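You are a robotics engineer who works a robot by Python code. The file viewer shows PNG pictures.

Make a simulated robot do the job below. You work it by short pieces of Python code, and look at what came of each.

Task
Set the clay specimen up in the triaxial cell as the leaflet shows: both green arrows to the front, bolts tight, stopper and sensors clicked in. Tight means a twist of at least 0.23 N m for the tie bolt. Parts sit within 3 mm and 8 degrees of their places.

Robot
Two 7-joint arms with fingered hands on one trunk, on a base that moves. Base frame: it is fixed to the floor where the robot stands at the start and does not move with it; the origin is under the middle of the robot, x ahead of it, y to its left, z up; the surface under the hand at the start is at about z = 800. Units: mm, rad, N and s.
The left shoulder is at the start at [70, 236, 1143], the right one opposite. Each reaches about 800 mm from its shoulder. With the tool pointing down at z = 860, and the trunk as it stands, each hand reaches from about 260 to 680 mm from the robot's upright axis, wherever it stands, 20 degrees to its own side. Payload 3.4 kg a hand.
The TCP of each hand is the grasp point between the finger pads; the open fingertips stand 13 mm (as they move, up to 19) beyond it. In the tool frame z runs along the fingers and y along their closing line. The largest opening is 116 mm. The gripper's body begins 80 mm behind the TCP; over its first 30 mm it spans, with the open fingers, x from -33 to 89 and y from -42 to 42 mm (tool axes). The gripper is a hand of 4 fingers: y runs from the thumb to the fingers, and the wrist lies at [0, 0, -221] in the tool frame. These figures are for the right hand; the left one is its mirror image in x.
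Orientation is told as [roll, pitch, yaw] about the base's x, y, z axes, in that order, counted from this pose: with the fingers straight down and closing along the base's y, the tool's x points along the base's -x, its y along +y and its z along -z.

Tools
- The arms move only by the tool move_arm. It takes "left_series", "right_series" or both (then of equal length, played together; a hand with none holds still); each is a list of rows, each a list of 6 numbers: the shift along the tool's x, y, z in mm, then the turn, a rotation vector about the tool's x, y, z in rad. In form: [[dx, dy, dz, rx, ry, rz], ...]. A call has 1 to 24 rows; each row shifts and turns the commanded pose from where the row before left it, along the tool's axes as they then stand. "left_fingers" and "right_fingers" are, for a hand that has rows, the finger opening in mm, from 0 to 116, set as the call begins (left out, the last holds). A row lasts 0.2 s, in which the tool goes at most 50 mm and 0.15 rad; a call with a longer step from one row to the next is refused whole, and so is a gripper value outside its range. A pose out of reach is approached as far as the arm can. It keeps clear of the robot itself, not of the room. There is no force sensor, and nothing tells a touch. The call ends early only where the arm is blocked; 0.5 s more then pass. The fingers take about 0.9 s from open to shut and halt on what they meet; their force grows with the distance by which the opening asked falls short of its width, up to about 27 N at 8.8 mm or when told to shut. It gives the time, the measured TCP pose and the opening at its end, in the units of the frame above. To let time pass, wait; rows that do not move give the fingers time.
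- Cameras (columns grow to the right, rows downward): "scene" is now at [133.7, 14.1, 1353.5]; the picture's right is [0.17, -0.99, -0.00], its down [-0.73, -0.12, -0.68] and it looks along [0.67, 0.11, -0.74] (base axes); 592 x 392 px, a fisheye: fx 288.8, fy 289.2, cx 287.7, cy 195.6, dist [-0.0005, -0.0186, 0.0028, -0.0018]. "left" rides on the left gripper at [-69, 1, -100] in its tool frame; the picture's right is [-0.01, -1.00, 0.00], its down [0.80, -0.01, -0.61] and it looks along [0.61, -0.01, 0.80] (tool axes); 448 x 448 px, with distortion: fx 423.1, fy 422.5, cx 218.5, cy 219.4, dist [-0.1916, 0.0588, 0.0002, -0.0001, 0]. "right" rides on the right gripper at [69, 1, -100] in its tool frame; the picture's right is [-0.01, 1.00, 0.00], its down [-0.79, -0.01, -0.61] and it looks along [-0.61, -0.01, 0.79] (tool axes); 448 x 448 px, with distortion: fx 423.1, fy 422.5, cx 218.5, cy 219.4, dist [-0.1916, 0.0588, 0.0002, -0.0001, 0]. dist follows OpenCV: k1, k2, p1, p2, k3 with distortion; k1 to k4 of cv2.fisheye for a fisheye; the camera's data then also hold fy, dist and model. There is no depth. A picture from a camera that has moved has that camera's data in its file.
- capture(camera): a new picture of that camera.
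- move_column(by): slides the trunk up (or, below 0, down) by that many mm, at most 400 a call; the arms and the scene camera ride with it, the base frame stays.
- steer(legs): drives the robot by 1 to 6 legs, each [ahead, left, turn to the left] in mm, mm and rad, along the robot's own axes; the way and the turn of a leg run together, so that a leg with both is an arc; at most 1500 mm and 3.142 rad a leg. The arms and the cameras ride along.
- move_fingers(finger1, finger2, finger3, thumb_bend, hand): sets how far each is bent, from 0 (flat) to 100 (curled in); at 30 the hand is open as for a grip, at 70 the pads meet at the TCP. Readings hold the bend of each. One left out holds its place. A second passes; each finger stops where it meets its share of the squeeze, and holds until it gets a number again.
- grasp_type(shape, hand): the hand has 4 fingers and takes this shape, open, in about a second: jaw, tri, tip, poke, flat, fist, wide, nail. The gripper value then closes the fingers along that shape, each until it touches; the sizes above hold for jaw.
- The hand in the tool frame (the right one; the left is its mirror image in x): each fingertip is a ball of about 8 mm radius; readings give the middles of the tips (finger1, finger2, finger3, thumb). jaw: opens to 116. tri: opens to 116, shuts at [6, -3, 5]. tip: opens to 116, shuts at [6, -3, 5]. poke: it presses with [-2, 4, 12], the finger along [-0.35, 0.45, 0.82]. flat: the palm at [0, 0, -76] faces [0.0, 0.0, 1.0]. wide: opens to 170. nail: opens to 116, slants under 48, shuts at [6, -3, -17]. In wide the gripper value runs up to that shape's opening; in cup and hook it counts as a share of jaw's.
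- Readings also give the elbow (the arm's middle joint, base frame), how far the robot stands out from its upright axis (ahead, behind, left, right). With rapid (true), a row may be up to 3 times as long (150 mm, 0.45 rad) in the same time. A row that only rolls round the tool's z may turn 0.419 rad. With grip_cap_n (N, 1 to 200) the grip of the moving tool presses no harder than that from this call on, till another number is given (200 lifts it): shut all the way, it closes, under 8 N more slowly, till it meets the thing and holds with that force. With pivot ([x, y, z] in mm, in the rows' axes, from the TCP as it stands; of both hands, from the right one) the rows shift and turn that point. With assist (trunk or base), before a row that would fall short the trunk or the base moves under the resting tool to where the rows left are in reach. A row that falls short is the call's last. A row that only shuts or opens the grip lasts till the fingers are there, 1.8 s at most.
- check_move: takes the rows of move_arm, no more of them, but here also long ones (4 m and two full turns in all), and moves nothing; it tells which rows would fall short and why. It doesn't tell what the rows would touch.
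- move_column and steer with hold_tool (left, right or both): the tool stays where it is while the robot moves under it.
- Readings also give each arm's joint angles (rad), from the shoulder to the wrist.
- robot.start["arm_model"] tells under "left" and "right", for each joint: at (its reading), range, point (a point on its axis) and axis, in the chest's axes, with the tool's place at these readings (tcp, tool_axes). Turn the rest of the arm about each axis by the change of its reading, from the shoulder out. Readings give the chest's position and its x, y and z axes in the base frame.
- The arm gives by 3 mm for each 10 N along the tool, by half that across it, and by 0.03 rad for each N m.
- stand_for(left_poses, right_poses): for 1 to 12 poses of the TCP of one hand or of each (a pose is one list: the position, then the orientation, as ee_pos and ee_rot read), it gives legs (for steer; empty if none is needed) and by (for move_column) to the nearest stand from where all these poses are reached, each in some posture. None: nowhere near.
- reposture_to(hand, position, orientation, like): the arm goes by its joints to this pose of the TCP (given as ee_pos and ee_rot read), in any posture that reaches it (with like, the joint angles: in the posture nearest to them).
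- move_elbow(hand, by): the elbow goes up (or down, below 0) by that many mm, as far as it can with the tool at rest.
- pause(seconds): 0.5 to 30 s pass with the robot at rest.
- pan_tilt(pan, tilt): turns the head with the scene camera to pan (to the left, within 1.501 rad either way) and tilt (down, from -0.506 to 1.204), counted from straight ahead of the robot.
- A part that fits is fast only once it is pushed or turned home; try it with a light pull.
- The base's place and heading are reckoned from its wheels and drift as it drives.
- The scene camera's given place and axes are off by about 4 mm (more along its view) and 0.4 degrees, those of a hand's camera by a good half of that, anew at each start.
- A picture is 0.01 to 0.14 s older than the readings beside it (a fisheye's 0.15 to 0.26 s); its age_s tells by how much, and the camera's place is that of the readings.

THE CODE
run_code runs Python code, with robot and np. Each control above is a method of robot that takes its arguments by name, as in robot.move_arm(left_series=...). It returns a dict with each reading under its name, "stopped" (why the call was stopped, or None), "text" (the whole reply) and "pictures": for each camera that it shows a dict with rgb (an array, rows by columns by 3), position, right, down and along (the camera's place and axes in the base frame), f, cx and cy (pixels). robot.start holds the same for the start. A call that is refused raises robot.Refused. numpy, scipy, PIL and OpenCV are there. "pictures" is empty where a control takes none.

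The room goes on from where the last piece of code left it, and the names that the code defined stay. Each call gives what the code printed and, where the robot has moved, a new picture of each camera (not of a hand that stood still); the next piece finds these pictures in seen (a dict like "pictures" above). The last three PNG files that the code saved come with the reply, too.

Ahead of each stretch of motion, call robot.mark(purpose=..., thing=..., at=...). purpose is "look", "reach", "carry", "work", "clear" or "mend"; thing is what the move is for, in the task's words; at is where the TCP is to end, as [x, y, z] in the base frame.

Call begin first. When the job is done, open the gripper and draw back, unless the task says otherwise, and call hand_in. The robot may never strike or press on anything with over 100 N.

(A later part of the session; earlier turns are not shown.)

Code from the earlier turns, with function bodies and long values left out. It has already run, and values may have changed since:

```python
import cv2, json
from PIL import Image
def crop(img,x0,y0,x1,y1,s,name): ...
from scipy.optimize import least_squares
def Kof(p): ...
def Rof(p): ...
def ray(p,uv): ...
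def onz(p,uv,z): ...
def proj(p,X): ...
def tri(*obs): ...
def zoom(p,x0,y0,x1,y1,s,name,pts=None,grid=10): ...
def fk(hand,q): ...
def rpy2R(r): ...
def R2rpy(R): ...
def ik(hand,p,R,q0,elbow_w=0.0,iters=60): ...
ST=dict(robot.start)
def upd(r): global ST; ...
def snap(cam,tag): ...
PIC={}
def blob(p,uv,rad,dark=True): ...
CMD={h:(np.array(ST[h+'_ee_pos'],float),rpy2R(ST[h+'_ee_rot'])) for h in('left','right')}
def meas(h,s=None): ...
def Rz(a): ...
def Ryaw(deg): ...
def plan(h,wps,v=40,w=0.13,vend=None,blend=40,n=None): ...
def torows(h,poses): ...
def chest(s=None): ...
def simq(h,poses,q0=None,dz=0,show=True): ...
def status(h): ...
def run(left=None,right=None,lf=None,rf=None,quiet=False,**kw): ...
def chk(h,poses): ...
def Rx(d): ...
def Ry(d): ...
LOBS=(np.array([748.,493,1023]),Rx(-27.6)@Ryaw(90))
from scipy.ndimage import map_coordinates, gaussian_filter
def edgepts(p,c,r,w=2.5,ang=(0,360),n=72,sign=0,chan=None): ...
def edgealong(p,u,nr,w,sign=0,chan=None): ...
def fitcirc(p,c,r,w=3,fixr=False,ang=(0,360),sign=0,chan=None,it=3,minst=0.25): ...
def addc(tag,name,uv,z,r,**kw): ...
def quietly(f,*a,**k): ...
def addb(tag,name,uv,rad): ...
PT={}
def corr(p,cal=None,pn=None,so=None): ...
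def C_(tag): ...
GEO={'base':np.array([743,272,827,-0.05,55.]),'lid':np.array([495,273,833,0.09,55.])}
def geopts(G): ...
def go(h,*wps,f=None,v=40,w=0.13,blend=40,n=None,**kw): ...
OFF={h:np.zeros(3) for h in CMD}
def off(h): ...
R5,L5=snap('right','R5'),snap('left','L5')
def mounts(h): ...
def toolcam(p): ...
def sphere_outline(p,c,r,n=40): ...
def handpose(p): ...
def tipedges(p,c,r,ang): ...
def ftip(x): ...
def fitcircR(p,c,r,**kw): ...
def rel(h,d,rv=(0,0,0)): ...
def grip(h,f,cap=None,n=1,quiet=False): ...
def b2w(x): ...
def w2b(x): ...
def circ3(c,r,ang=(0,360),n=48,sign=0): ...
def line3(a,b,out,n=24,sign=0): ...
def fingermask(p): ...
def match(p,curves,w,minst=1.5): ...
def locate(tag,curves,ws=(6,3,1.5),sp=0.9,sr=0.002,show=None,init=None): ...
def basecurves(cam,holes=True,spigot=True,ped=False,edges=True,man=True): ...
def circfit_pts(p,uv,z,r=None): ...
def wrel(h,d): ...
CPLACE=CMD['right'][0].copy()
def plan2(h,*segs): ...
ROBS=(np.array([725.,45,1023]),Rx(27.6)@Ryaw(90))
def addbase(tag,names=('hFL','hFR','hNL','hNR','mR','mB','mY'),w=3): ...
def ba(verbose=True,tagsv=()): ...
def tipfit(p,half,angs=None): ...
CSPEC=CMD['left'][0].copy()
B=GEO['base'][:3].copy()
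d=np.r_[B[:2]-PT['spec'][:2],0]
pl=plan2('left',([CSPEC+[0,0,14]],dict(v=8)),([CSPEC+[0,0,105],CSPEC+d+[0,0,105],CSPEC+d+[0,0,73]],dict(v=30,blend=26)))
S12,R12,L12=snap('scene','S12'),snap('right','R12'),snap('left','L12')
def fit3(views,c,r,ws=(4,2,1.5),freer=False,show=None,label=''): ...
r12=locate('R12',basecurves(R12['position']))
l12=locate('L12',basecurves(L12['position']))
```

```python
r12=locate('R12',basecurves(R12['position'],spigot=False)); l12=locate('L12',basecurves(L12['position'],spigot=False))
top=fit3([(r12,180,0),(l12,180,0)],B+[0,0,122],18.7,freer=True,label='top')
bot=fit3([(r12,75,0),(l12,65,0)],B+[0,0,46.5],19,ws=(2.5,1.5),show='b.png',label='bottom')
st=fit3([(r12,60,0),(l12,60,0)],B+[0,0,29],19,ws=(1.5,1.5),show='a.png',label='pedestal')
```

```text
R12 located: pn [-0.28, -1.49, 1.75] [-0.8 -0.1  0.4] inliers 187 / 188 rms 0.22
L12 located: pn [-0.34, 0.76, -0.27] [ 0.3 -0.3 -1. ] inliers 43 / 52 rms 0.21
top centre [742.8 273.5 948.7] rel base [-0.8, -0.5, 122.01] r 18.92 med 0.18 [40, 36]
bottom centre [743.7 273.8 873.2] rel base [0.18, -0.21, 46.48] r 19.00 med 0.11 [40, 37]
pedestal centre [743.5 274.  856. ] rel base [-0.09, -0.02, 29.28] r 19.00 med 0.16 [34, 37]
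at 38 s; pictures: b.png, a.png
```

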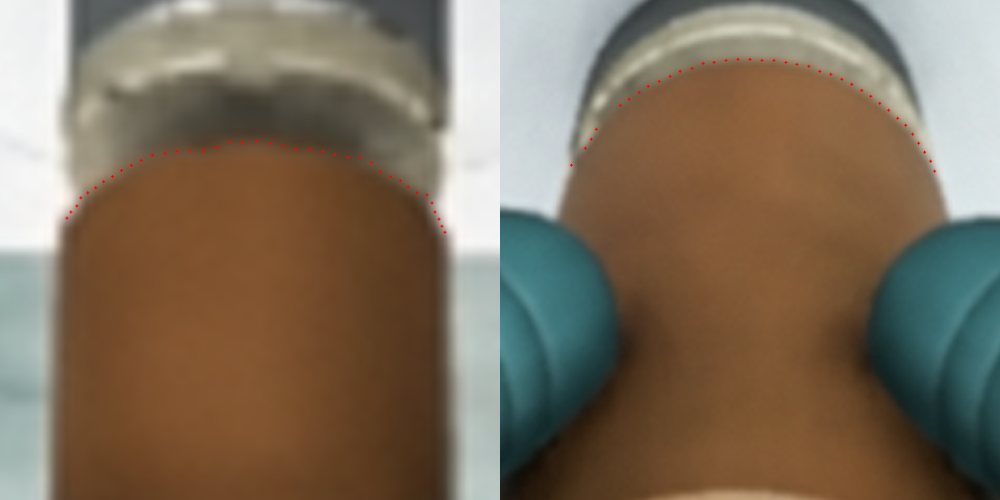

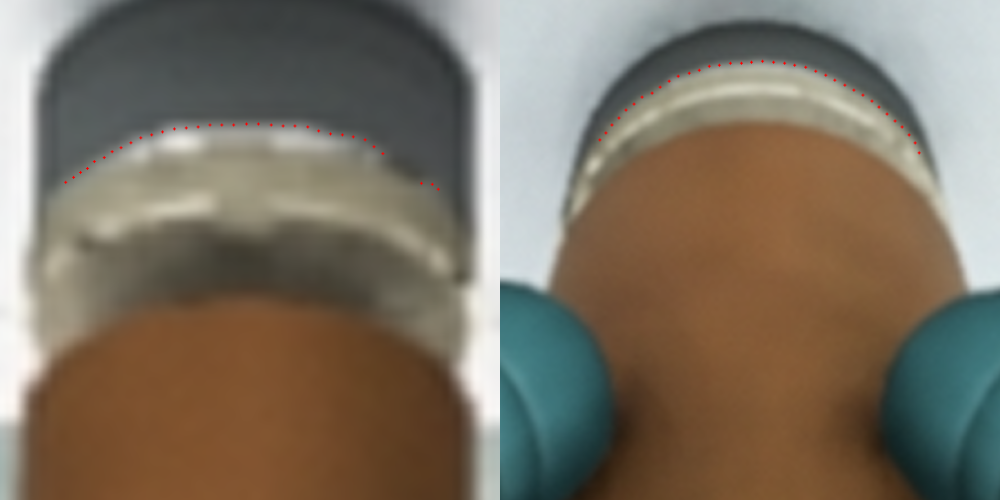

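```python
run(left=[wrel('left',[0,0.2,-5]),wrel('left',[0,0.2,-9]),wrel('left',[0,0.2,-10.7])])
robot.mark(purpose='clear',thing='clay specimen',at=[744,274,980])
grip('left',56,quiet=True)
R13=snap('right','R13')
r13=locate('R13',basecurves(R13['position'],spigot=False))
top=fitcirc(r13,B+[0,0,111.7],18.9,w=3); print(top[0]-B,top[1:3])
zoom(R13,140,110,260,290,6,'a.png')
```

```text
left t 39.4 pos [744.2 275.  924.7] rpy [0.0, -0.005, 1.568] off [-1.4  0.7  1.4] [0.005, -0.0, -0.003] gap 17.5 
   q [1.508, 0.473, -2.138, 1.836, -1.813, 1.019, 1.452] elbow [682.8, 525.3, 1314.1] chest [361.0, 188.2, 1344.9] 
   tips [[-19.0, 17.3, 5.1], [18.8, 16.7, 4.1], [19.0, -15.7, 3.2], [-18.1, -15.2, 3.8]] [64.0, 64.0, 64.0, 65.0] 
R13 located: pn [-0.32, -1.47, 1.37] [-0.3 -0.2  0.7] inliers 188 / 189 rms 0.22
[  0.3   3.3 111.7] (np.float64(18.801817124918895), 0.24425505738761544)
at 41 s; pictures: scene, left, a.png
```

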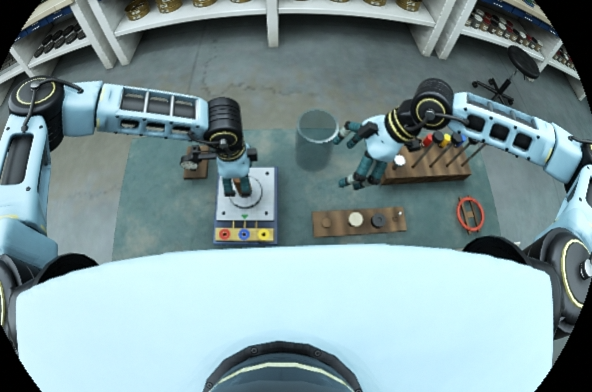

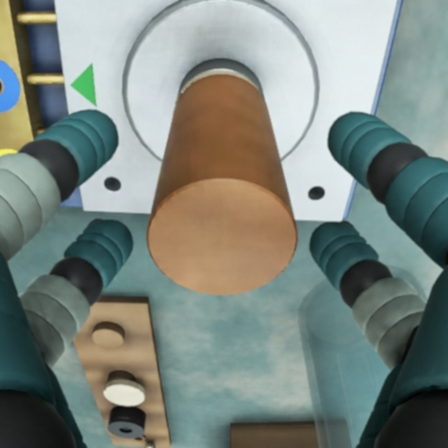

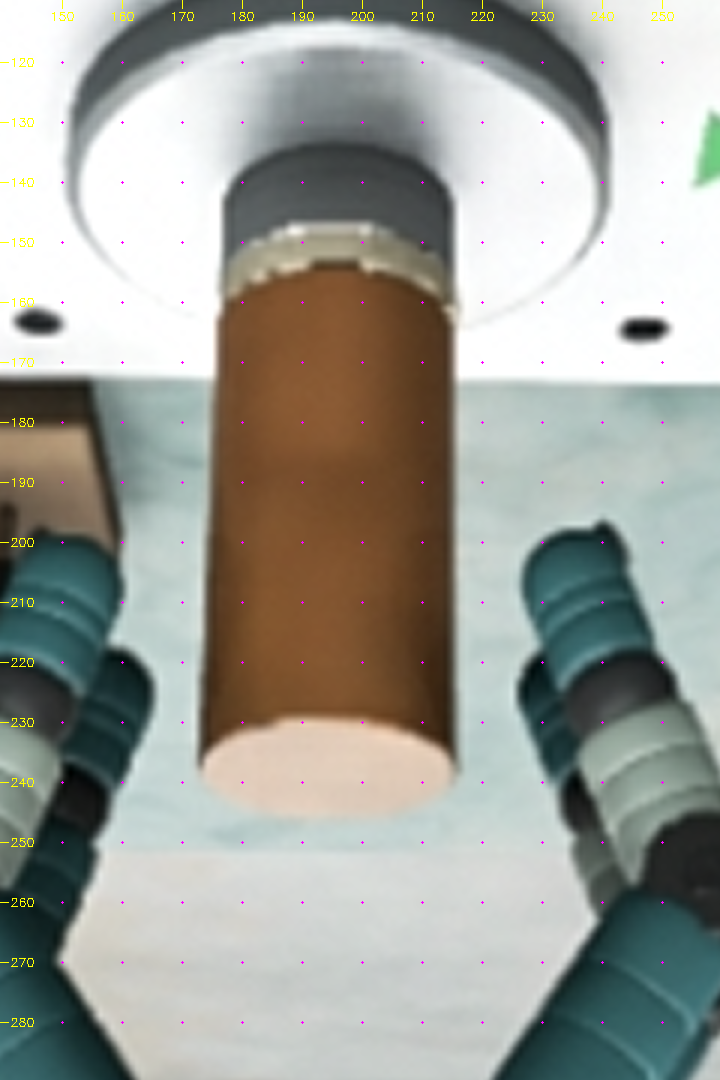

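```python
L13=snap('left','L13'); l13=locate('L13',basecurves(L13['position'],spigot=False))
SPECTOP=fit3([(r13,180,0),(l13,180,0)],B+[0,0,112],18.9,freer=True,label='top')
OFF['right']=np.array([-3.0,-3.0,0.1])
p0=CMD['left'][0]
pl=plan2('left',([p0+[0,0,30]],dict(v=16)),([p0+[0,0,85],LOBS],dict(v=36,blend=25)))
pr=plan2('right',([(np.array([665,-5,920.]),Ryaw(90)),PT['stone2']+[0,0,29.3]-OFF['right']],dict(n=len(pl),blend=30)))
robot.mark(purpose='reach',thing='porous stone',at=[658,-11,821])
run(left=pl,right=pr,rf=58)
R14,L14=snap('right','R14'),snap('left','L14')
q=toolcam(R14); c,e,E=fitcircR(q,onz(q,[216,154],30),19.0,sign=-1,w=6); print('stone in tool',c,e,len(E))
q=toolcam(R5); c5,e,E=fitcircR(q,onz(q,[216,154],30),19.0,sign=-1,w=6); print('first stone was',c5,e)
```

```text
L13 located: pn [0.65, 0.89, -0.15] [0.9 0.7 0. ] inliers 52 / 69 rms 0.24
top centre [743.7 274.3 939.7] rel base [0.17, 0.25, 112.99] r 19.01 med 0.21 [39, 39]
left t 44.6 pos [ 746.7  493.4 1023.8] rpy [-0.005, 0.479, 1.57] off [-1.3  0.4  0.8] [0.003, -0.004, 0.002] gap 56.1 
   q [1.635, 1.494, -2.032, 1.92, -1.206, 1.025, 0.229] elbow [479.0, 696.1, 1335.5] chest [361.2, 188.5, 1344.3] 
   tips [[-19.2, 36.5, 4.7], [18.9, 35.7, 5.6], [18.8, -35.7, 5.2], [-19.4, -36.0, 4.5]] [51.0, 51.0, 51.0, 51.0] 
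right t 44.6 pos [657.3  -9.6 850.1] rpy [0.001, -0.004, 1.571] off [-3.7 -1.3  0.6] [0.004, 0.001, 0.0] gap 57.2 
   q [1.124, 0.904, -2.053, 2.012, -2.279, 1.002, 1.388] elbow [585.1, -248.4, 1251.5] chest [361.2, 188.5, 1344.3] 
   tips [[19.2, 35.9, 5.1], [-19.4, 37.3, 3.1], [-19.3, -35.8, 5.4], [18.9, -37.6, 4.8]] [50.0, 50.0, 50.0, 50.0] 
stone in tool [ 0.7  0.2 29.5] 0.06078004429356909 72
first stone was [-2.6 -0.6 28.9] 0.05566189253308984
at 45 s; pictures: scene, right, left
```

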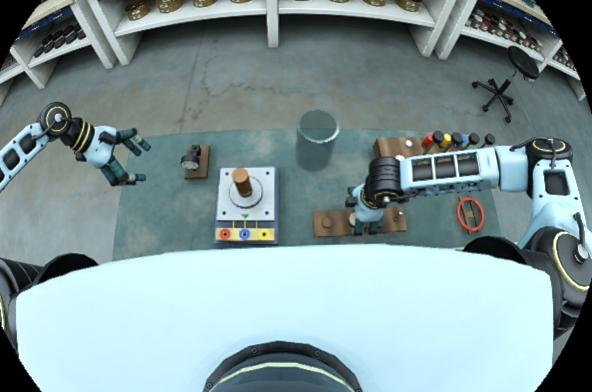

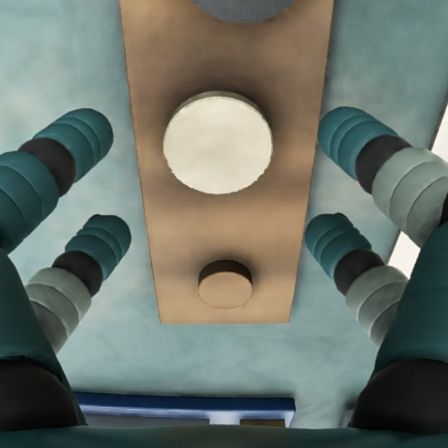

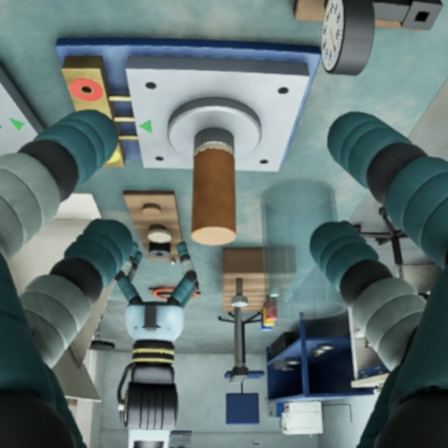

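```python
run(right=[rel('right',[0.2,0.2,12]),rel('right',[0.2,0.2,22]),rel('right',[0.2,0.2,28.2])],left=[CMD['left']],lf=116,quiet=True)
grip('right',0,cap=6)
R15=snap('right','R15')
assert 14<ST['right_finger_gap']<24
robot.mark(purpose='carry',thing='porous stone',at=[744,274,947])
p0=CMD['right'][0]; HOV=CPLACE+[0.2,0.4,83+12]
run(right=plan2('right',([p0+[0,0,14]],dict(v=8)),([p0+[0,0,110],np.r_[HOV[:2]-[20,80],995],HOV+[0,0,35],HOV],dict(v=38,blend=26))))
R16,L16=snap('right','R16'),snap('left','L16')
zoom(L16,160,190,270,300,7,'a.png')
```

```text
right t 47.8 pos [658.1 -10.3 822.6] rpy [0.001, -0.004, 1.571] off [-2.7 -1.8  1.3] [0.004, 0.001, 0.0] gap 17.8 
   q [1.063, 0.855, -2.054, 1.915, -2.307, 0.948, 1.386] elbow [592.3, -240.7, 1236.3] chest [361.0, 188.8, 1344.3] 
   tips [[19.6, 16.0, 3.8], [-18.4, 16.0, 2.7], [-19.1, -16.2, 4.3], [19.2, -13.6, 2.9]] [65.0, 65.0, 64.0, 65.0] 
right t 52.7 pos [743.  274.2 956.3] rpy [0.001, -0.002, 1.571] off [-2.9 -1.6  0.2] [0.002, 0.001, 0.0] gap 16.5 
   q [1.276, -0.012, -1.766, 1.414, -1.84, 1.339, 1.48] elbow [688.7, -17.3, 1255.6] chest [360.5, 189.9, 1340.6] 
   tips [[18.7, 14.7, 3.8], [-18.9, 12.0, 1.6], [-19.1, -16.2, 4.3], [19.7, -10.8, 3.4]] [65.0, 68.0, 64.0, 66.0]
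at 53 s; pictures: scene, right, left, a.png
```

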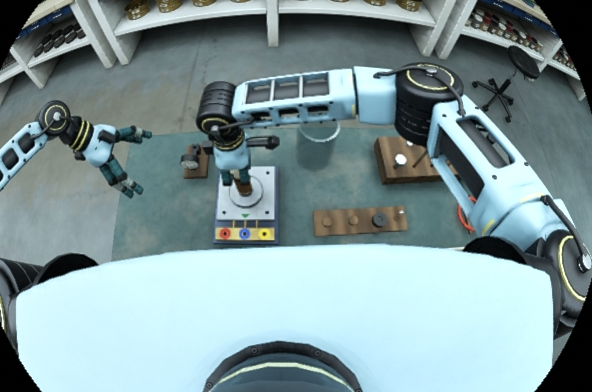

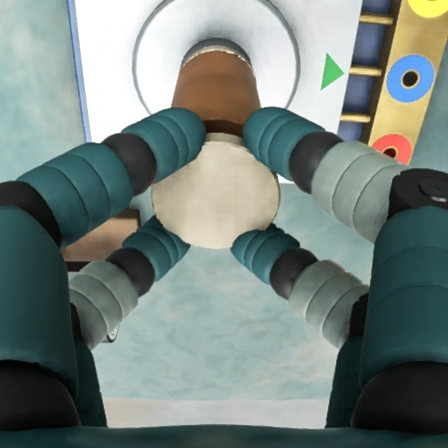

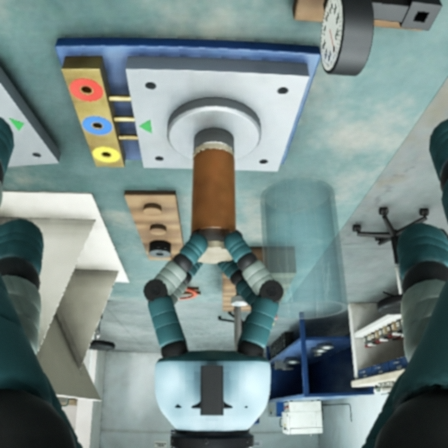

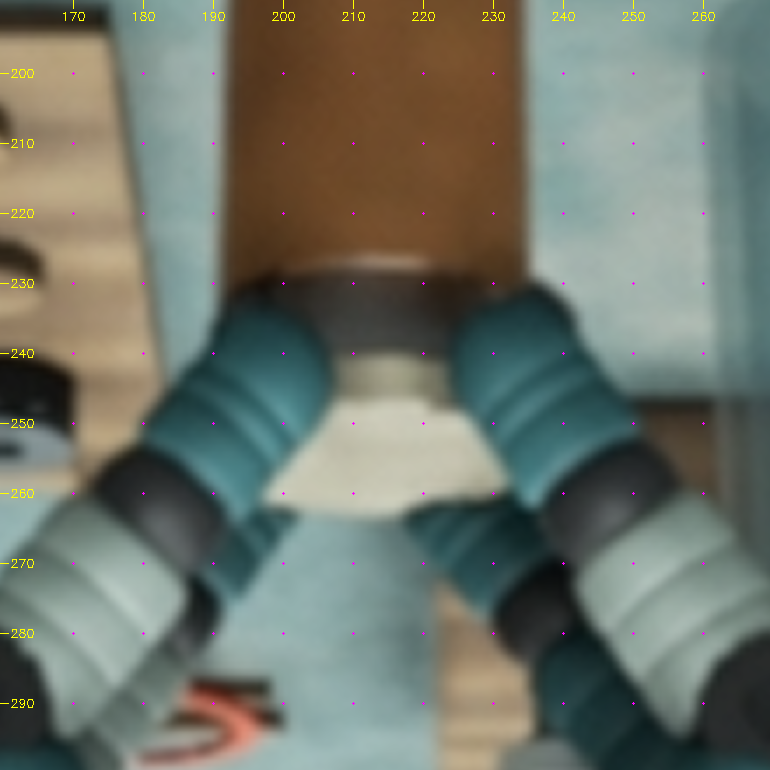

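```python
r16=locate('R16',basecurves(R16['position'],spigot=False)); l16=locate('L16',basecurves(L16['position'],spigot=False))
q=toolcam(R16); print('in tool',[circfit_pts(q,[[216,140.6],[152,193],[279.6,194],[213,248.3],[195,245]],z) for z in (0,1,2)])
top=fit3([(r16,180,0),(l16,180,0)],B+[0,0,129],19,ws=(3,2,1.5),show='a.png',label='stone top')
sp=fit3([(r16,20,0),(l16,30,0)],SPECTOP,19,ws=(2,1.5),label='specimen top')
zoom(R16,130,90,300,270,5,'b.png')
```

```text
R16 located: pn [0.04, 0.55, 1.18] [ 0.2 -1.  -2.8] inliers 37 / 48 rms 0.19
L16 located: pn [-0.82, -1.19, 1.13] [ 0.8  2.8 -0.6] inliers 187 / 187 rms 0.18
in tool [(array([-0.6, -0.4,  0. ]), np.float64(18.801118838864973)), (array([-1.3, -0.4,  1. ]), np.float64(18.98617392744764)), (array([-2. , -0.4,  2. ]), np.float64(19.17122903310521))]
stone top centre [743.3 274.3 956.8] rel base [-0.24, 0.3, 130.03] r 19.00 med 0.26 [28, 28]
specimen top centre [744.2 274.1 940.5] rel base [0.62, 0.11, 113.75] r 19.00 med 0.19 [13, 40]
at 53 s; pictures: a.png, b.png
```

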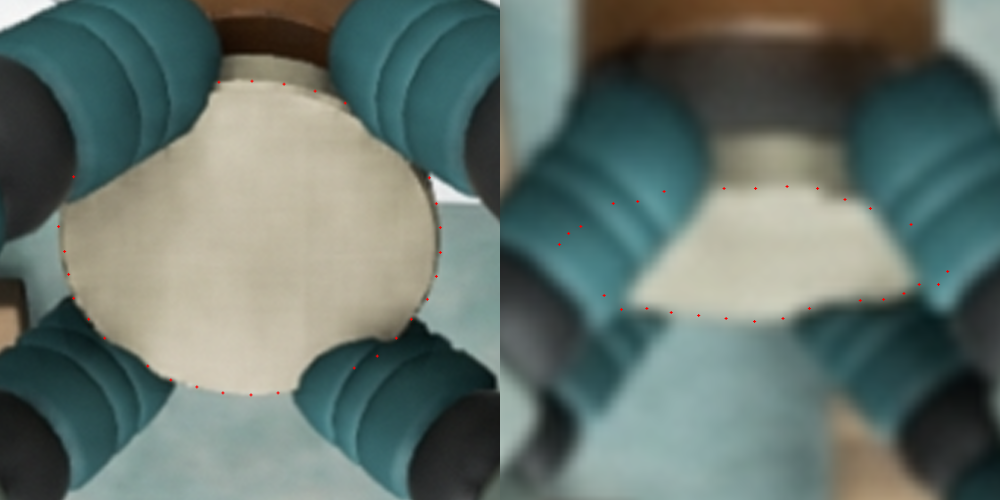

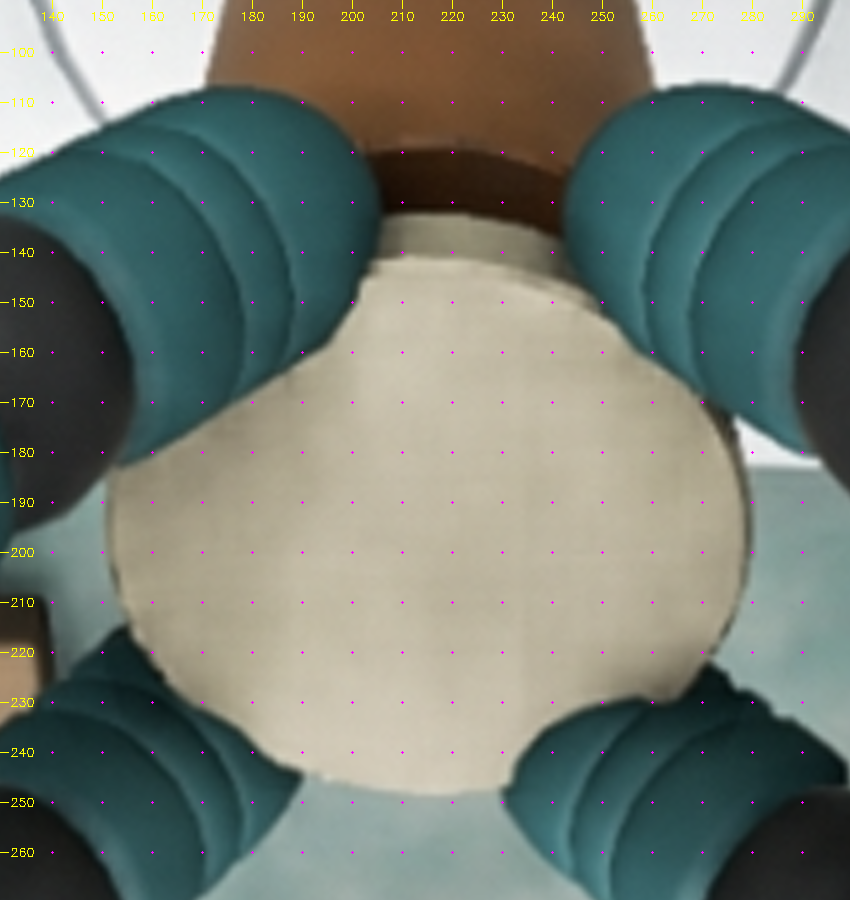

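```python
run(right=[wrel('right',[0.5,-0.1,-5]),wrel('right',[0.5,-0.1,-9]),wrel('right',[0.5,-0.1,-10.7])],quiet=True)
CPLACE2=CMD['right'][0].copy()
robot.mark(purpose='clear',thing='porous stone',at=[744,274,985])
grip('right',52,quiet=True)
run(right=[wrel('right',[0,0,10]),wrel('right',[0,0,28]),wrel('right',[0,0,40])])
R17,L17=snap('right','R17'),snap('left','L17')
r17=locate('R17',basecurves(R17['position'],spigot=False)); l17=locate('L17',basecurves(L17['position'],spigot=False))
top=fit3([(r17,180,0),(l17,180,0)],B+[0,0,119.3],19,ws=(3,2,1.5),show='a.png',label='stone top')
zoom(L17,160,110,270,300,5,'b.png')
```

```text
right t 57.0 pos [743.6 274.4 986.8] rpy [-0.001, -0.004, 1.572] off [-2.8 -1.3  1.4] [0.004, -0.001, 0.001] gap 51.9 
   q [1.323, 0.005, -1.726, 1.468, -1.806, 1.391, 1.497] elbow [689.9, -22.9, 1269.8] chest [360.5, 190.8, 1340.2] 
   tips [[19.6, 34.5, 4.3], [-19.1, 35.1, 5.0], [-18.8, -33.8, 5.0], [18.5, -34.5, 4.9]] [52.0, 52.0, 52.0, 52.0] 
R17 located: pn [0.19, -0.16, 0.9] [ 0.1 -2.8  0.9] inliers 68 / 92 rms 0.20
L17 located: pn [-0.79, -1.28, 1.24] [ 0.9  2.9 -0.7] inliers 188 / 190 rms 0.18
stone top centre [742.3 275.7 944.4] rel base [-1.28, 1.7, 117.62] r 19.00 med 0.33 [4, 14]
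at 57 s; pictures: scene, right, a.png, b.png
```

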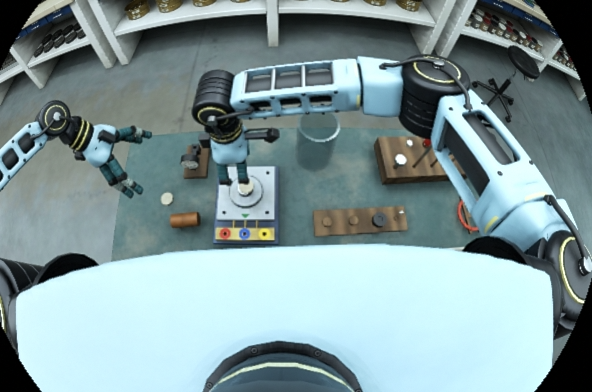

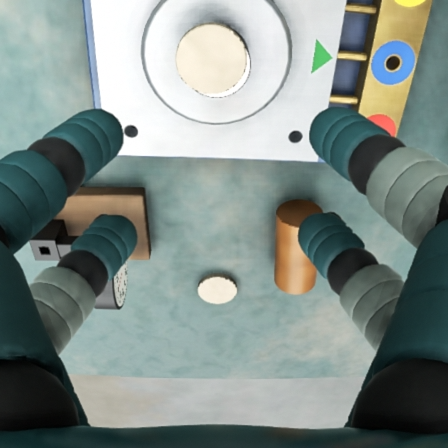

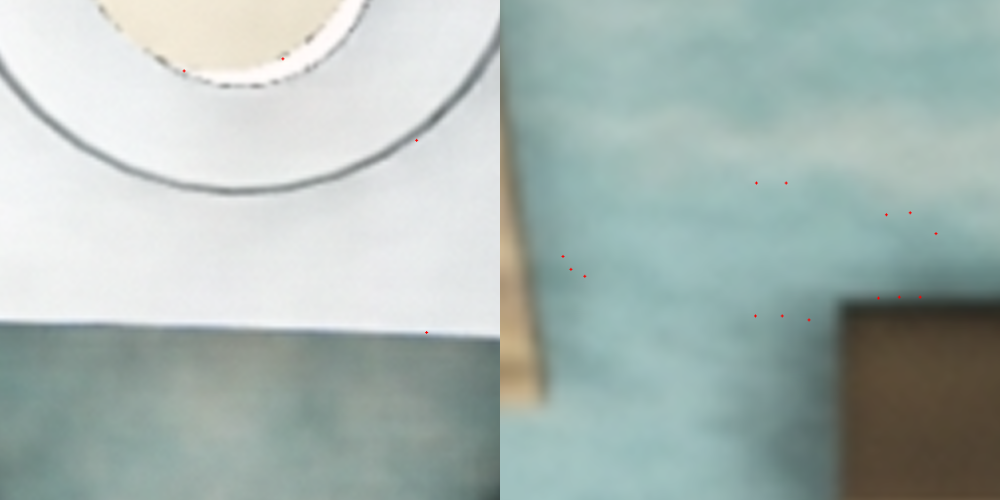

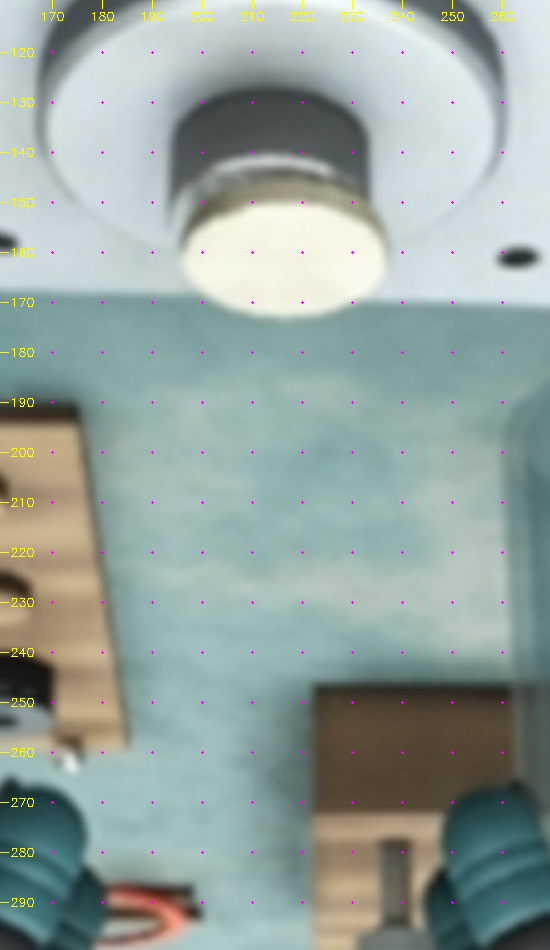

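```python
R18,S18,L18=snap('right','R18'),snap('scene','S18'),snap('left','L18')
print('change',np.abs(R18['rgb'][190:310,190:330].astype(float)-R17['rgb'][190:310,190:330]).mean())
r18=locate('R18',basecurves(R18['position'],spigot=False)); l18=locate('L18',basecurves(L18['position'],spigot=False))
ST1=fit3([(r18,180,0),(l18,180,0)],B+[2,-2.5,36.3],19,ws=(4,2,1.5),show='a.png',label='stone1 top')
c,rr,e,E=fitcirc(r18,onz(r18,[217,291],806.5),19,w=3,sign=-1); print('stone2',c,rr,e); ST2=c
zoom(R18,180,180,340,320,6,'b.png',pts=E)
zoom(S18,140,170,230,250,10,'c.png')
```

```text
change 1.7341269841269842
R18 located: pn [0.24, -0.18, 0.92] [ 0.1 -2.7  1. ] inliers 68 / 91 rms 0.20
L18 located: pn [-0.79, -1.28, 1.27] [ 1.   2.9 -0.7] inliers 188 / 190 rms 0.18
stone1 top centre [746.2 269.2 863.2] rel base [2.61, -4.84, 36.44] r 19.00 med 0.21 [38, 40]
stone2 [746.1 506.8 806.5] 18.954001744434784 0.0991762711164288
at 57 s; pictures: a.png, b.png, c.png
```

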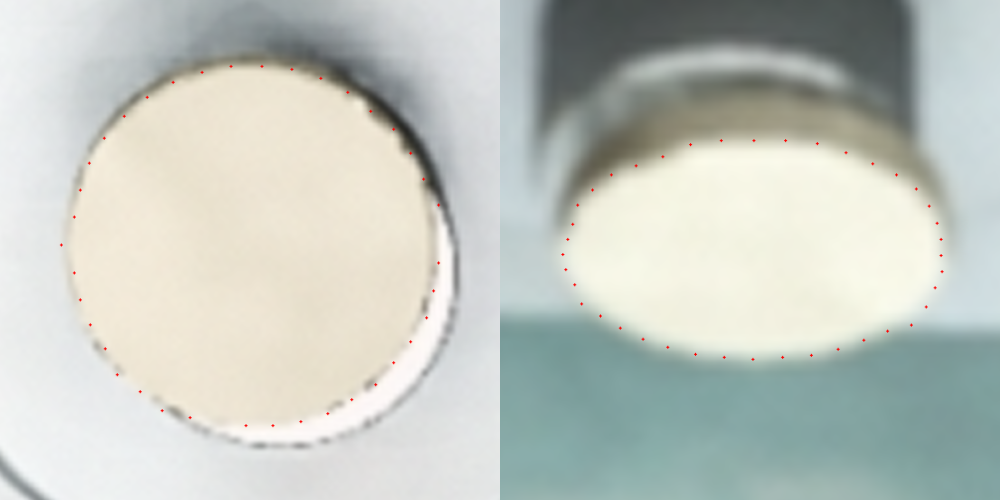

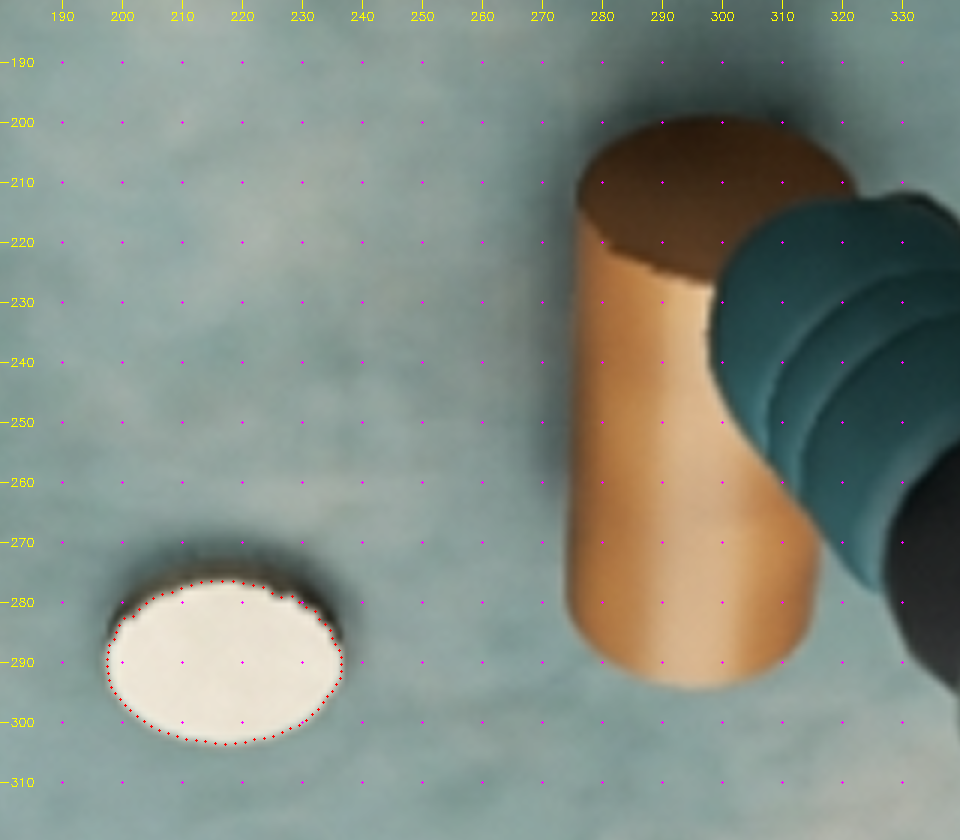

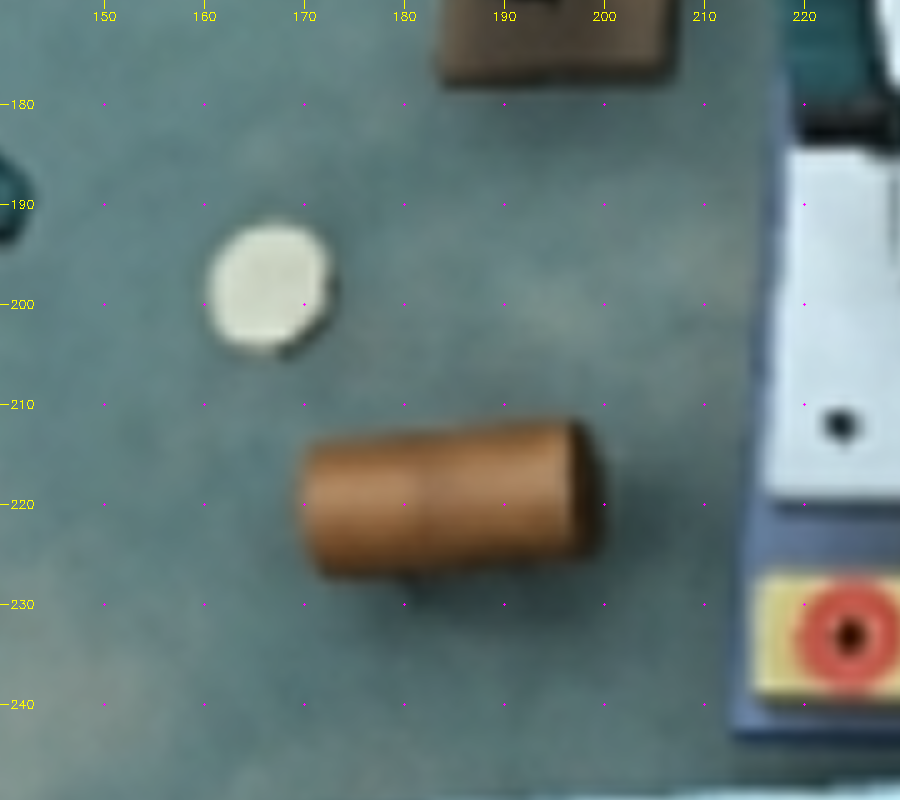

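```python
def hand_of(pc):
    """hand pose from a corrected picture"""
    q=toolcam(pc); R=Rof(pc)@Rof(q).T; return np.array(pc['position'])-R@q['position'],R
for t,cmd in (('R7',CPLACE+[0.7,0.4,15.8]),('R9',CPLACE+[0,0,40]),('R16',HOV),('R18',CMD['right'][0])):
    hp,hR=hand_of(locate(t,basecurves(PIC[t]['position'],spigot=False))); print(t,hp,hp-cmd,R2rpy(hR).round(4).tolist())
robot.mark(purpose='mend',thing='porous stone',at=[744,274,861])
tgt=CPLACE+[0.3,0,0]
run(right=plan2('right',([tgt+[0,0,25]],dict(v=36))),rf=60)
R19=snap('right','R19'); r19=locate('R19',basecurves(R19['position'],spigot=False)); hp,hR=hand_of(r19); print('pedestal top in tool',hR.T@(B+[0,0,30]-hp))
```

```text
R7 located: pn [0.94, -0.28, 0.9] [0.2 0.1 0.4] inliers 46 / 65 rms 0.22
R7 [743.6 273.6 878.1] [-2.9 -2.2  1.2] [0.0001, -0.0019, 1.5688]
R9 located: pn [0.26, -1.14, 0.69] [ 0.5  1.  -2.1] inliers 59 / 72 rms 0.18
R9 [742.9 273.  903.1] [-2.9 -2.4  2. ] [-0.0013, -0.0038, 1.5684]
R16 located: pn [0.04, 0.55, 1.18] [ 0.2 -1.  -2.8] inliers 37 / 48 rms 0.19
R16 [742.9 273.  957.7] [-3.  -2.8  1.6] [-0.0013, -0.0005, 1.5677]
R18 located: pn [0.24, -0.18, 0.92] [ 0.1 -2.7  1. ] inliers 68 / 91 rms 0.20
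R18 [742.9 273.1 987.6] [-3.5 -2.6  2.2] [-0.0025, -0.0023, 1.568]
right t 58.4 pos [741.8 274.2 886.5] rpy [0.001, -0.003, 1.572] off [-4.2 -1.2  0.4] [0.003, 0.001, 0.001] gap 59.1 
   q [1.15, -0.073, -1.847, 1.23, -1.908, 1.218, 1.415] elbow [670.6, -2.3, 1223.6] chest [360.5, 190.8, 1340.2] 
   tips [[19.1, 37.8, 4.1], [-18.8, 38.1, 5.2], [-18.7, -38.7, 5.7], [17.8, -38.0, 5.1]] [50.0, 50.0, 50.0, 50.0] 
R19 located: pn [-0.15, 0.29, 0.89] [0.9 0.7 0.2] inliers 41 / 45 rms 0.14
pedestal top in tool [-0.9 -0.9 30.7]
at 58 s; pictures: scene, right
```

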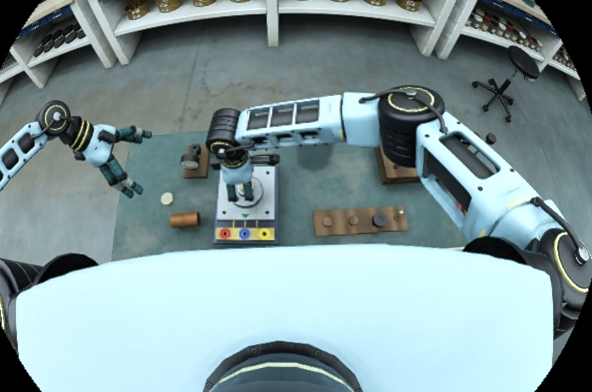

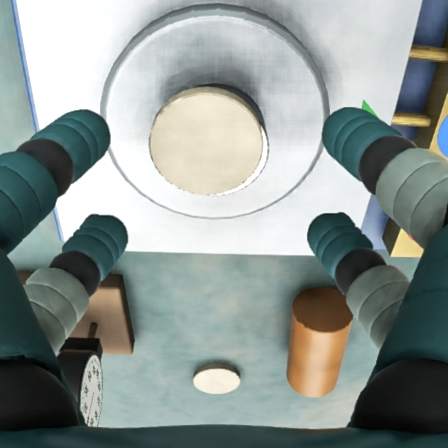

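```python
run(right=[rel('right',[-0.1,-0.6,11]),rel('right',[-0.1,-0.6,20]),rel('right',[-0.1,-0.6,24.5])],quiet=True)
grip('right',0,cap=2)
R20,L20=snap('right','R20'),snap('left','L20')
r20=locate('R20',basecurves(R20['position'],spigot=False)); l20=locate('L20',basecurves(L20['position'],spigot=False))
ST1=fit3([(r20,180,0),(l20,180,0)],B+[0.5,-0.5,36.3],19,ws=(4,2,1.5),show='a.png',label='stone1 top')
zoom(R19,270,275,370,410,7,'b.png')
```

```text
right t 61.9 pos [743.6 274.2 862.9] rpy [0.001, -0.004, 1.572] off [-3.  -1.3  1.3] [0.004, 0.001, 0.001] gap 16.7 
   q [1.103, -0.099, -1.868, 1.148, -1.923, 1.173, 1.382] elbow [665.8, 2.1, 1211.9] chest [360.6, 191.1, 1340.2] 
   tips [[19.8, 17.7, 3.3], [-19.4, 17.8, 4.6], [-19.0, -16.2, 4.6], [18.8, -16.4, 4.6]] [63.0, 63.0, 64.0, 65.0] 
R20 located: pn [-0.87, 0.47, 0.64] [2.9 0.8 2.8] inliers 43 / 55 rms 0.20
L20 located: pn [-0.86, -1.11, 1.01] [ 0.4  2.6 -0.8] inliers 172 / 182 rms 0.21
stone1 top centre [743.6 273.6 863.3] rel base [0.03, -0.39, 36.59] r 19.00 med 0.20 [33, 40]
at 62 s; pictures: scene, right, a.png, b.png
```

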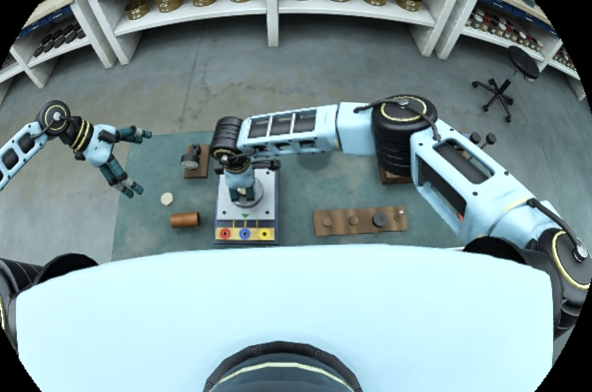

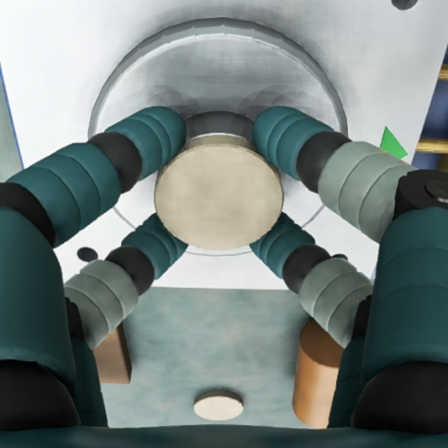

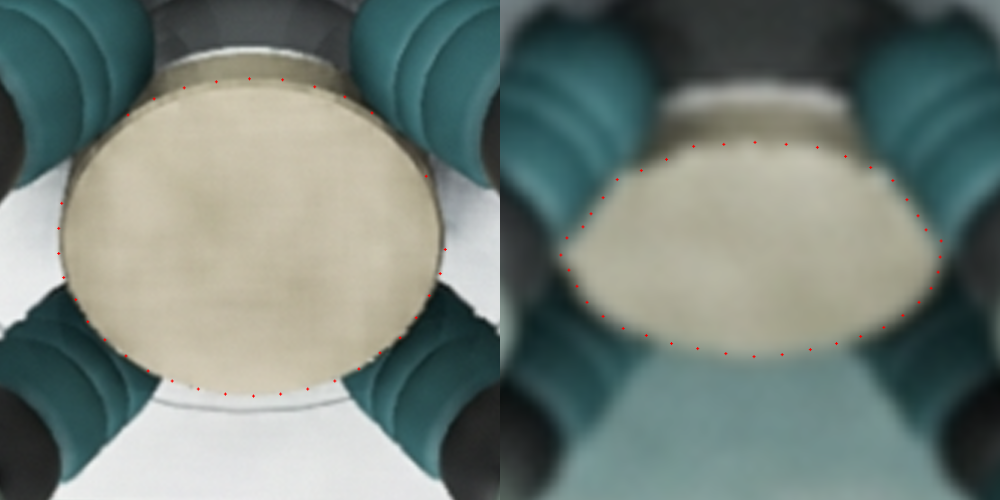

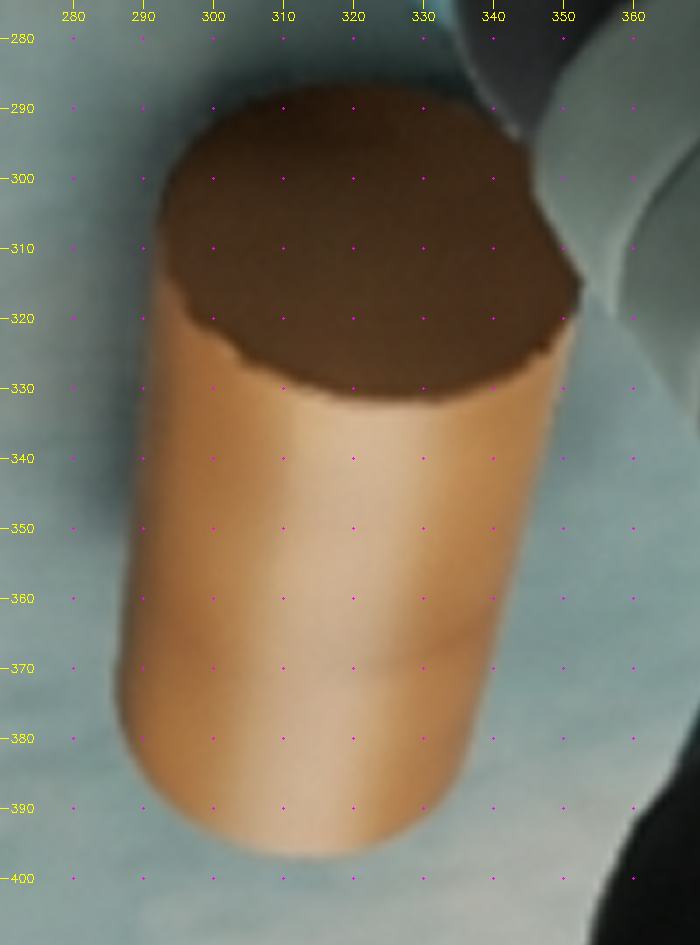

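```python
def cyl_curves(p,c,a,r,L,ends=True):
    """silhouette lines and end arcs of a cylinder (centre c, axis a)"""
    a=np.array(a,float); a/=np.linalg.norm(a); v=p['position']-c; vp=v-a*(v@a); D=np.linalg.norm(vp); e1=vp/D; e2=np.cross(a,e1); al=np.arccos(r/D); cv=[]
    for s in(1,-1):
        n=np.cos(al)*e1+s*np.sin(al)*e2; cv.append(line3(c+r*n-a*L/2,c+r*n+a*L/2,n,n=20))
    if ends:
        for s in(1,-1):
            cc=c+s*a*L/2; facing=(p['position']-cc)@(s*a)>0
            th=np.linspace(al+0.2,2*np.pi-al-0.2,16) if facing else np.linspace(-al+0.2,al-0.2,16)
            n=np.cos(th)[:,None]*e1+np.sin(th)[:,None]*e2; cv.append((cc+r*n,np.cross(a,n),n+0.5*s*a if not facing else n,0)) if facing else cv.append((cc+r*n,np.cross(a,n),np.tile(s*a,(16,1)),0))
    return cv
def fitmodel(pics,curvef,x0,ws=(6,3,1.5),prior=None,show=None,minst=1.5):
    """general edge fit; curvef(p,x) gives curves with a fixed number of points"""
    x=np.array(x0,float)
    for w in ws:
        M=[]
        for p in pics:
            cv=curvef(p,x); allP=np.vstack([c[0] for c in cv]); X,U,N=match(p,cv,w,minst)
            idx=[int(np.argmin(np.linalg.norm(allP-a,axis=1))) for a in X]; M.append((p,idx,U,N))
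        def f(y):
            r=[((np.atleast_2d(proj(p,np.vstack([c[0] for c in curvef(p,y)])[idx]))-U)*N).sum(1) for p,idx,U,N in M if len(idx)]
            if prior is not None: r.append((y-x0)/np.array(prior)*0.3)
            return np.concatenate(r)
        s=least_squares(f,x,loss='cauchy',f_scale=0.15*w+0.1,x_scale='jac'); x=s.x
    print('fit',np.round(x,3).tolist(),'med %.2f'%np.median(abs(s.fun)),[len(m[1]) for m in M])
    if show:
        ims=[]
        for p,idx,U,N in M:
            A=proj(p,np.vstack([c[0] for c in curvef(p,x)])); u=(A.max(0)+A.min(0))/2; h=max(14,np.abs(A-u).max()*1.2)
            ims.append(cv2.resize(zoom(p,u[0]-h,u[1]-h,u[0]+h,u[1]+h,600/2/h,show,pts=A,grid=0),(600,600)))
        Image.fromarray(np.hstack(ims)).save(show)
    return x
e0=onz(r19,[322.5,309],819.5); e1=onz(r19,[311,376],819.5); print(e0,e1)
cf=lambda p,x: cyl_curves(p,np.array([x[0],x[1],x[3]]),[np.cos(x[2]),np.sin(x[2]),0],19,76)
LY=fitmodel([r19,r18],cf,[(e0[0]+e1[0])/2,e0[1]+38,np.arctan2(e1[1]-e0[1],e1[0]-e0[0]),819.5],prior=[10,10,0.2,1],show='a.png')
def unwrap(p,c,a,r=19,L=76):
    a=np.array(a,float); v=p['position']-c; vp=v-a*(v@a); e1=vp/np.linalg.norm(vp); e2=np.cross(a,e1)
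    th=np.radians(np.linspace(-65,65,66)); s=np.linspace(-L/2+1,L/2-1,148)
    X=c+s[:,None,None]*a+r*(np.cos(th)[None,:,None]*e1+np.sin(th)[None,:,None]*e2); uv=proj(p,X.reshape(-1,3))
    g=map_coordinates(p['rgb'][...,0].astype(float),[uv[:,1],uv[:,0]],order=1).reshape(148,66)
    from scipy.ndimage import gaussian_filter as gf
    g=gf(g,1.2); g=g/np.array([np.polyval(np.polyfit(s,g[:,k],1),s) for k in range(66)]).T
    return np.clip(128+(g-1)*1400,0,255).astype(np.uint8)[::-1]
ax=[np.cos(LY[2]),np.sin(LY[2]),0]; cu=B+[0.2,0.1,74.7]
ims=[unwrap(r13,cu,[0,0,1]),unwrap(l13,cu,[0,0,1]),unwrap(C_('L14'),cu,[0,0,1]),unwrap(r19,np.array([LY[0],LY[1],LY[3]]),ax),unwrap(r18,np.array([LY[0],LY[1],LY[3]]),ax)]
Image.fromarray(cv2.resize(np.hstack([np.pad(i,3) for i in ims]),None,fx=3.3,fy=3.3)).save('b.png')
```

```text
[678.8 403.6 819.5] [675.1 480.3 819.5]
fit [676.25, 442.757, 1.618, 817.596] med 0.18 [66, 58]
at 62 s; pictures: a.png, b.png
```

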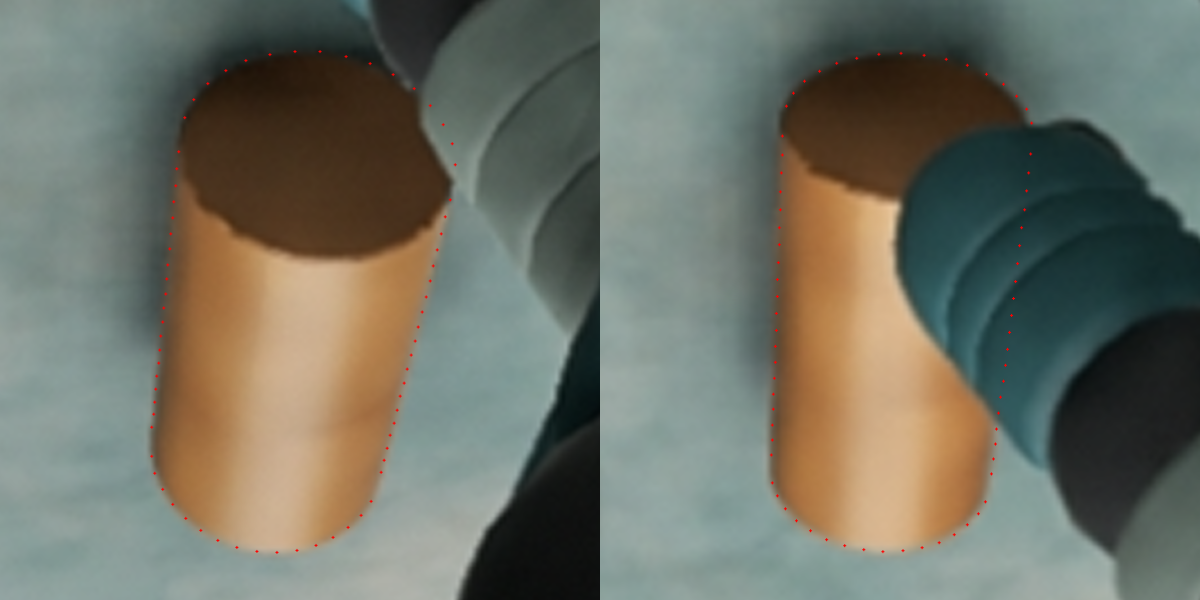

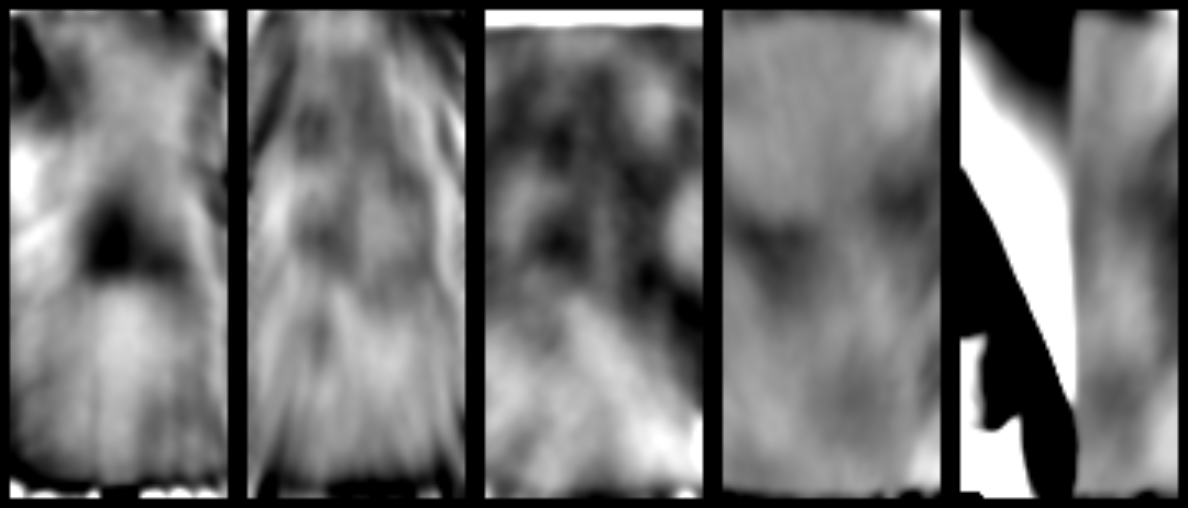

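```python
grip('right',50,quiet=True)
yawL=np.degrees(LY[2])-180
LP=np.array([LY[0],LY[1],824.]); 
pl=plan2('left',([(np.array([715,480,990.]),Ryaw(0)),(LP+[0,0,100]-OFF['left'],Ryaw(yawL)),LP+[0,0,55]-OFF['left']],dict(v=40,w=0.145,blend=25)))
print(len(pl)); simq('left',pl); chk('left',pl)
p0=CMD['right'][0]
pr=plan2('right',([p0+[0,0,30]],dict(v=16)),([p0+[0,-20,90],ROBS],dict(v=32)))
# stand-up pose
RSIDE=Rx(-90)@Ryaw(-90)
keep=CMD['left']; CMD['left']=(LP,Ryaw(yawL)); q0=simq('left',pl,show=False)[-1][0]
p2=plan2('left',([LP+[0,0,90],(np.array([730,360,945.]),RSIDE),B+[0,0,100],B+[0,0,74.5]],dict(v=35,blend=25))); simq('left',p2,q0); CMD['left']=keep
print(robot.stand_for(left_poses=[list(B+[0,0,74.5])+list(R2rpy(RSIDE))])['text'])
```

```text
24
   0 [ 746.4  492.4 1021.4] [1.64, 1.46, -2.03, 1.91, -1.21, 1.05, 0.18] err 0.0 elbow [ 486.  695. 1331.]
   6 [ 728.7  485.4 1003.7] [1.65, 1.35, -2.05, 2.01, -1.5, 1.16, -0.32] err 0.0 elbow [ 516.  687. 1333.]
   12 [710.2 475.3 981.5] [1.63, 1.3, -2.12, 2.19, -1.86, 1.16, -0.82] err 0.0 elbow [ 527.  683. 1331.]
   18 [688.6 454.  943.2] [1.58, 1.21, -2.22, 2.2, -1.99, 1.06, -1.54] err 0.0 elbow [ 548.  673. 1323.]
   23 [677.3 442.8 878. ] [1.44, 1.05, -2.3, 2.06, -2.12, 0.89, -1.85] err 0.0 elbow [ 582.  651. 1301.]
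check: every row is in reach
left fingertips at the last pose, as now bent (base frame): [[742.0, 428.0, 875.0], [741.0, 466.0, 875.0], [609.0, 460.0, 875.0], [610.0, 422.0, 875.0]]
   0 [676.3 442.8 843. ] [1.35, 0.97, -2.31, 1.95, -2.17, 0.82, -1.81] err 0.0 elbow [ 594.  638. 1284.]
   4 [685.5 428.5 919.3] [1.54, 1.25, -2.29, 2.11, -1.82, 0.73, -2.22] err 0.0 elbow [ 535.  678. 1318.]
   8 [703.  401.5 929.4] [-0.3, 0.82, -0.09, 1.85, -1.61, 1.26, -2.98] err 0.146 elbow [ 401.  625. 1152.]
   12 [720.5 374.6 939.5] [-0.47, 0.44, 0.04, 1.53, -1.31, 1.53, -2.98] err 0.739 elbow [ 343.  545. 1107.]
   16 [740.4 293.7 930.6] [-0.45, 0.05, 0.24, 1.41, -1.59, 1.7, -2.98] err 1.067 elbow [ 335.  447. 1082.]
   18 [743.6 274.  901.2] [-0.52, 0.11, 0.19, 1.38, -1.59, 1.6, -2.98] err 1.226 elbow [ 318.  462. 1091.]
legs: []
by: -200.0
at 63 s; pictures: scene, right
```

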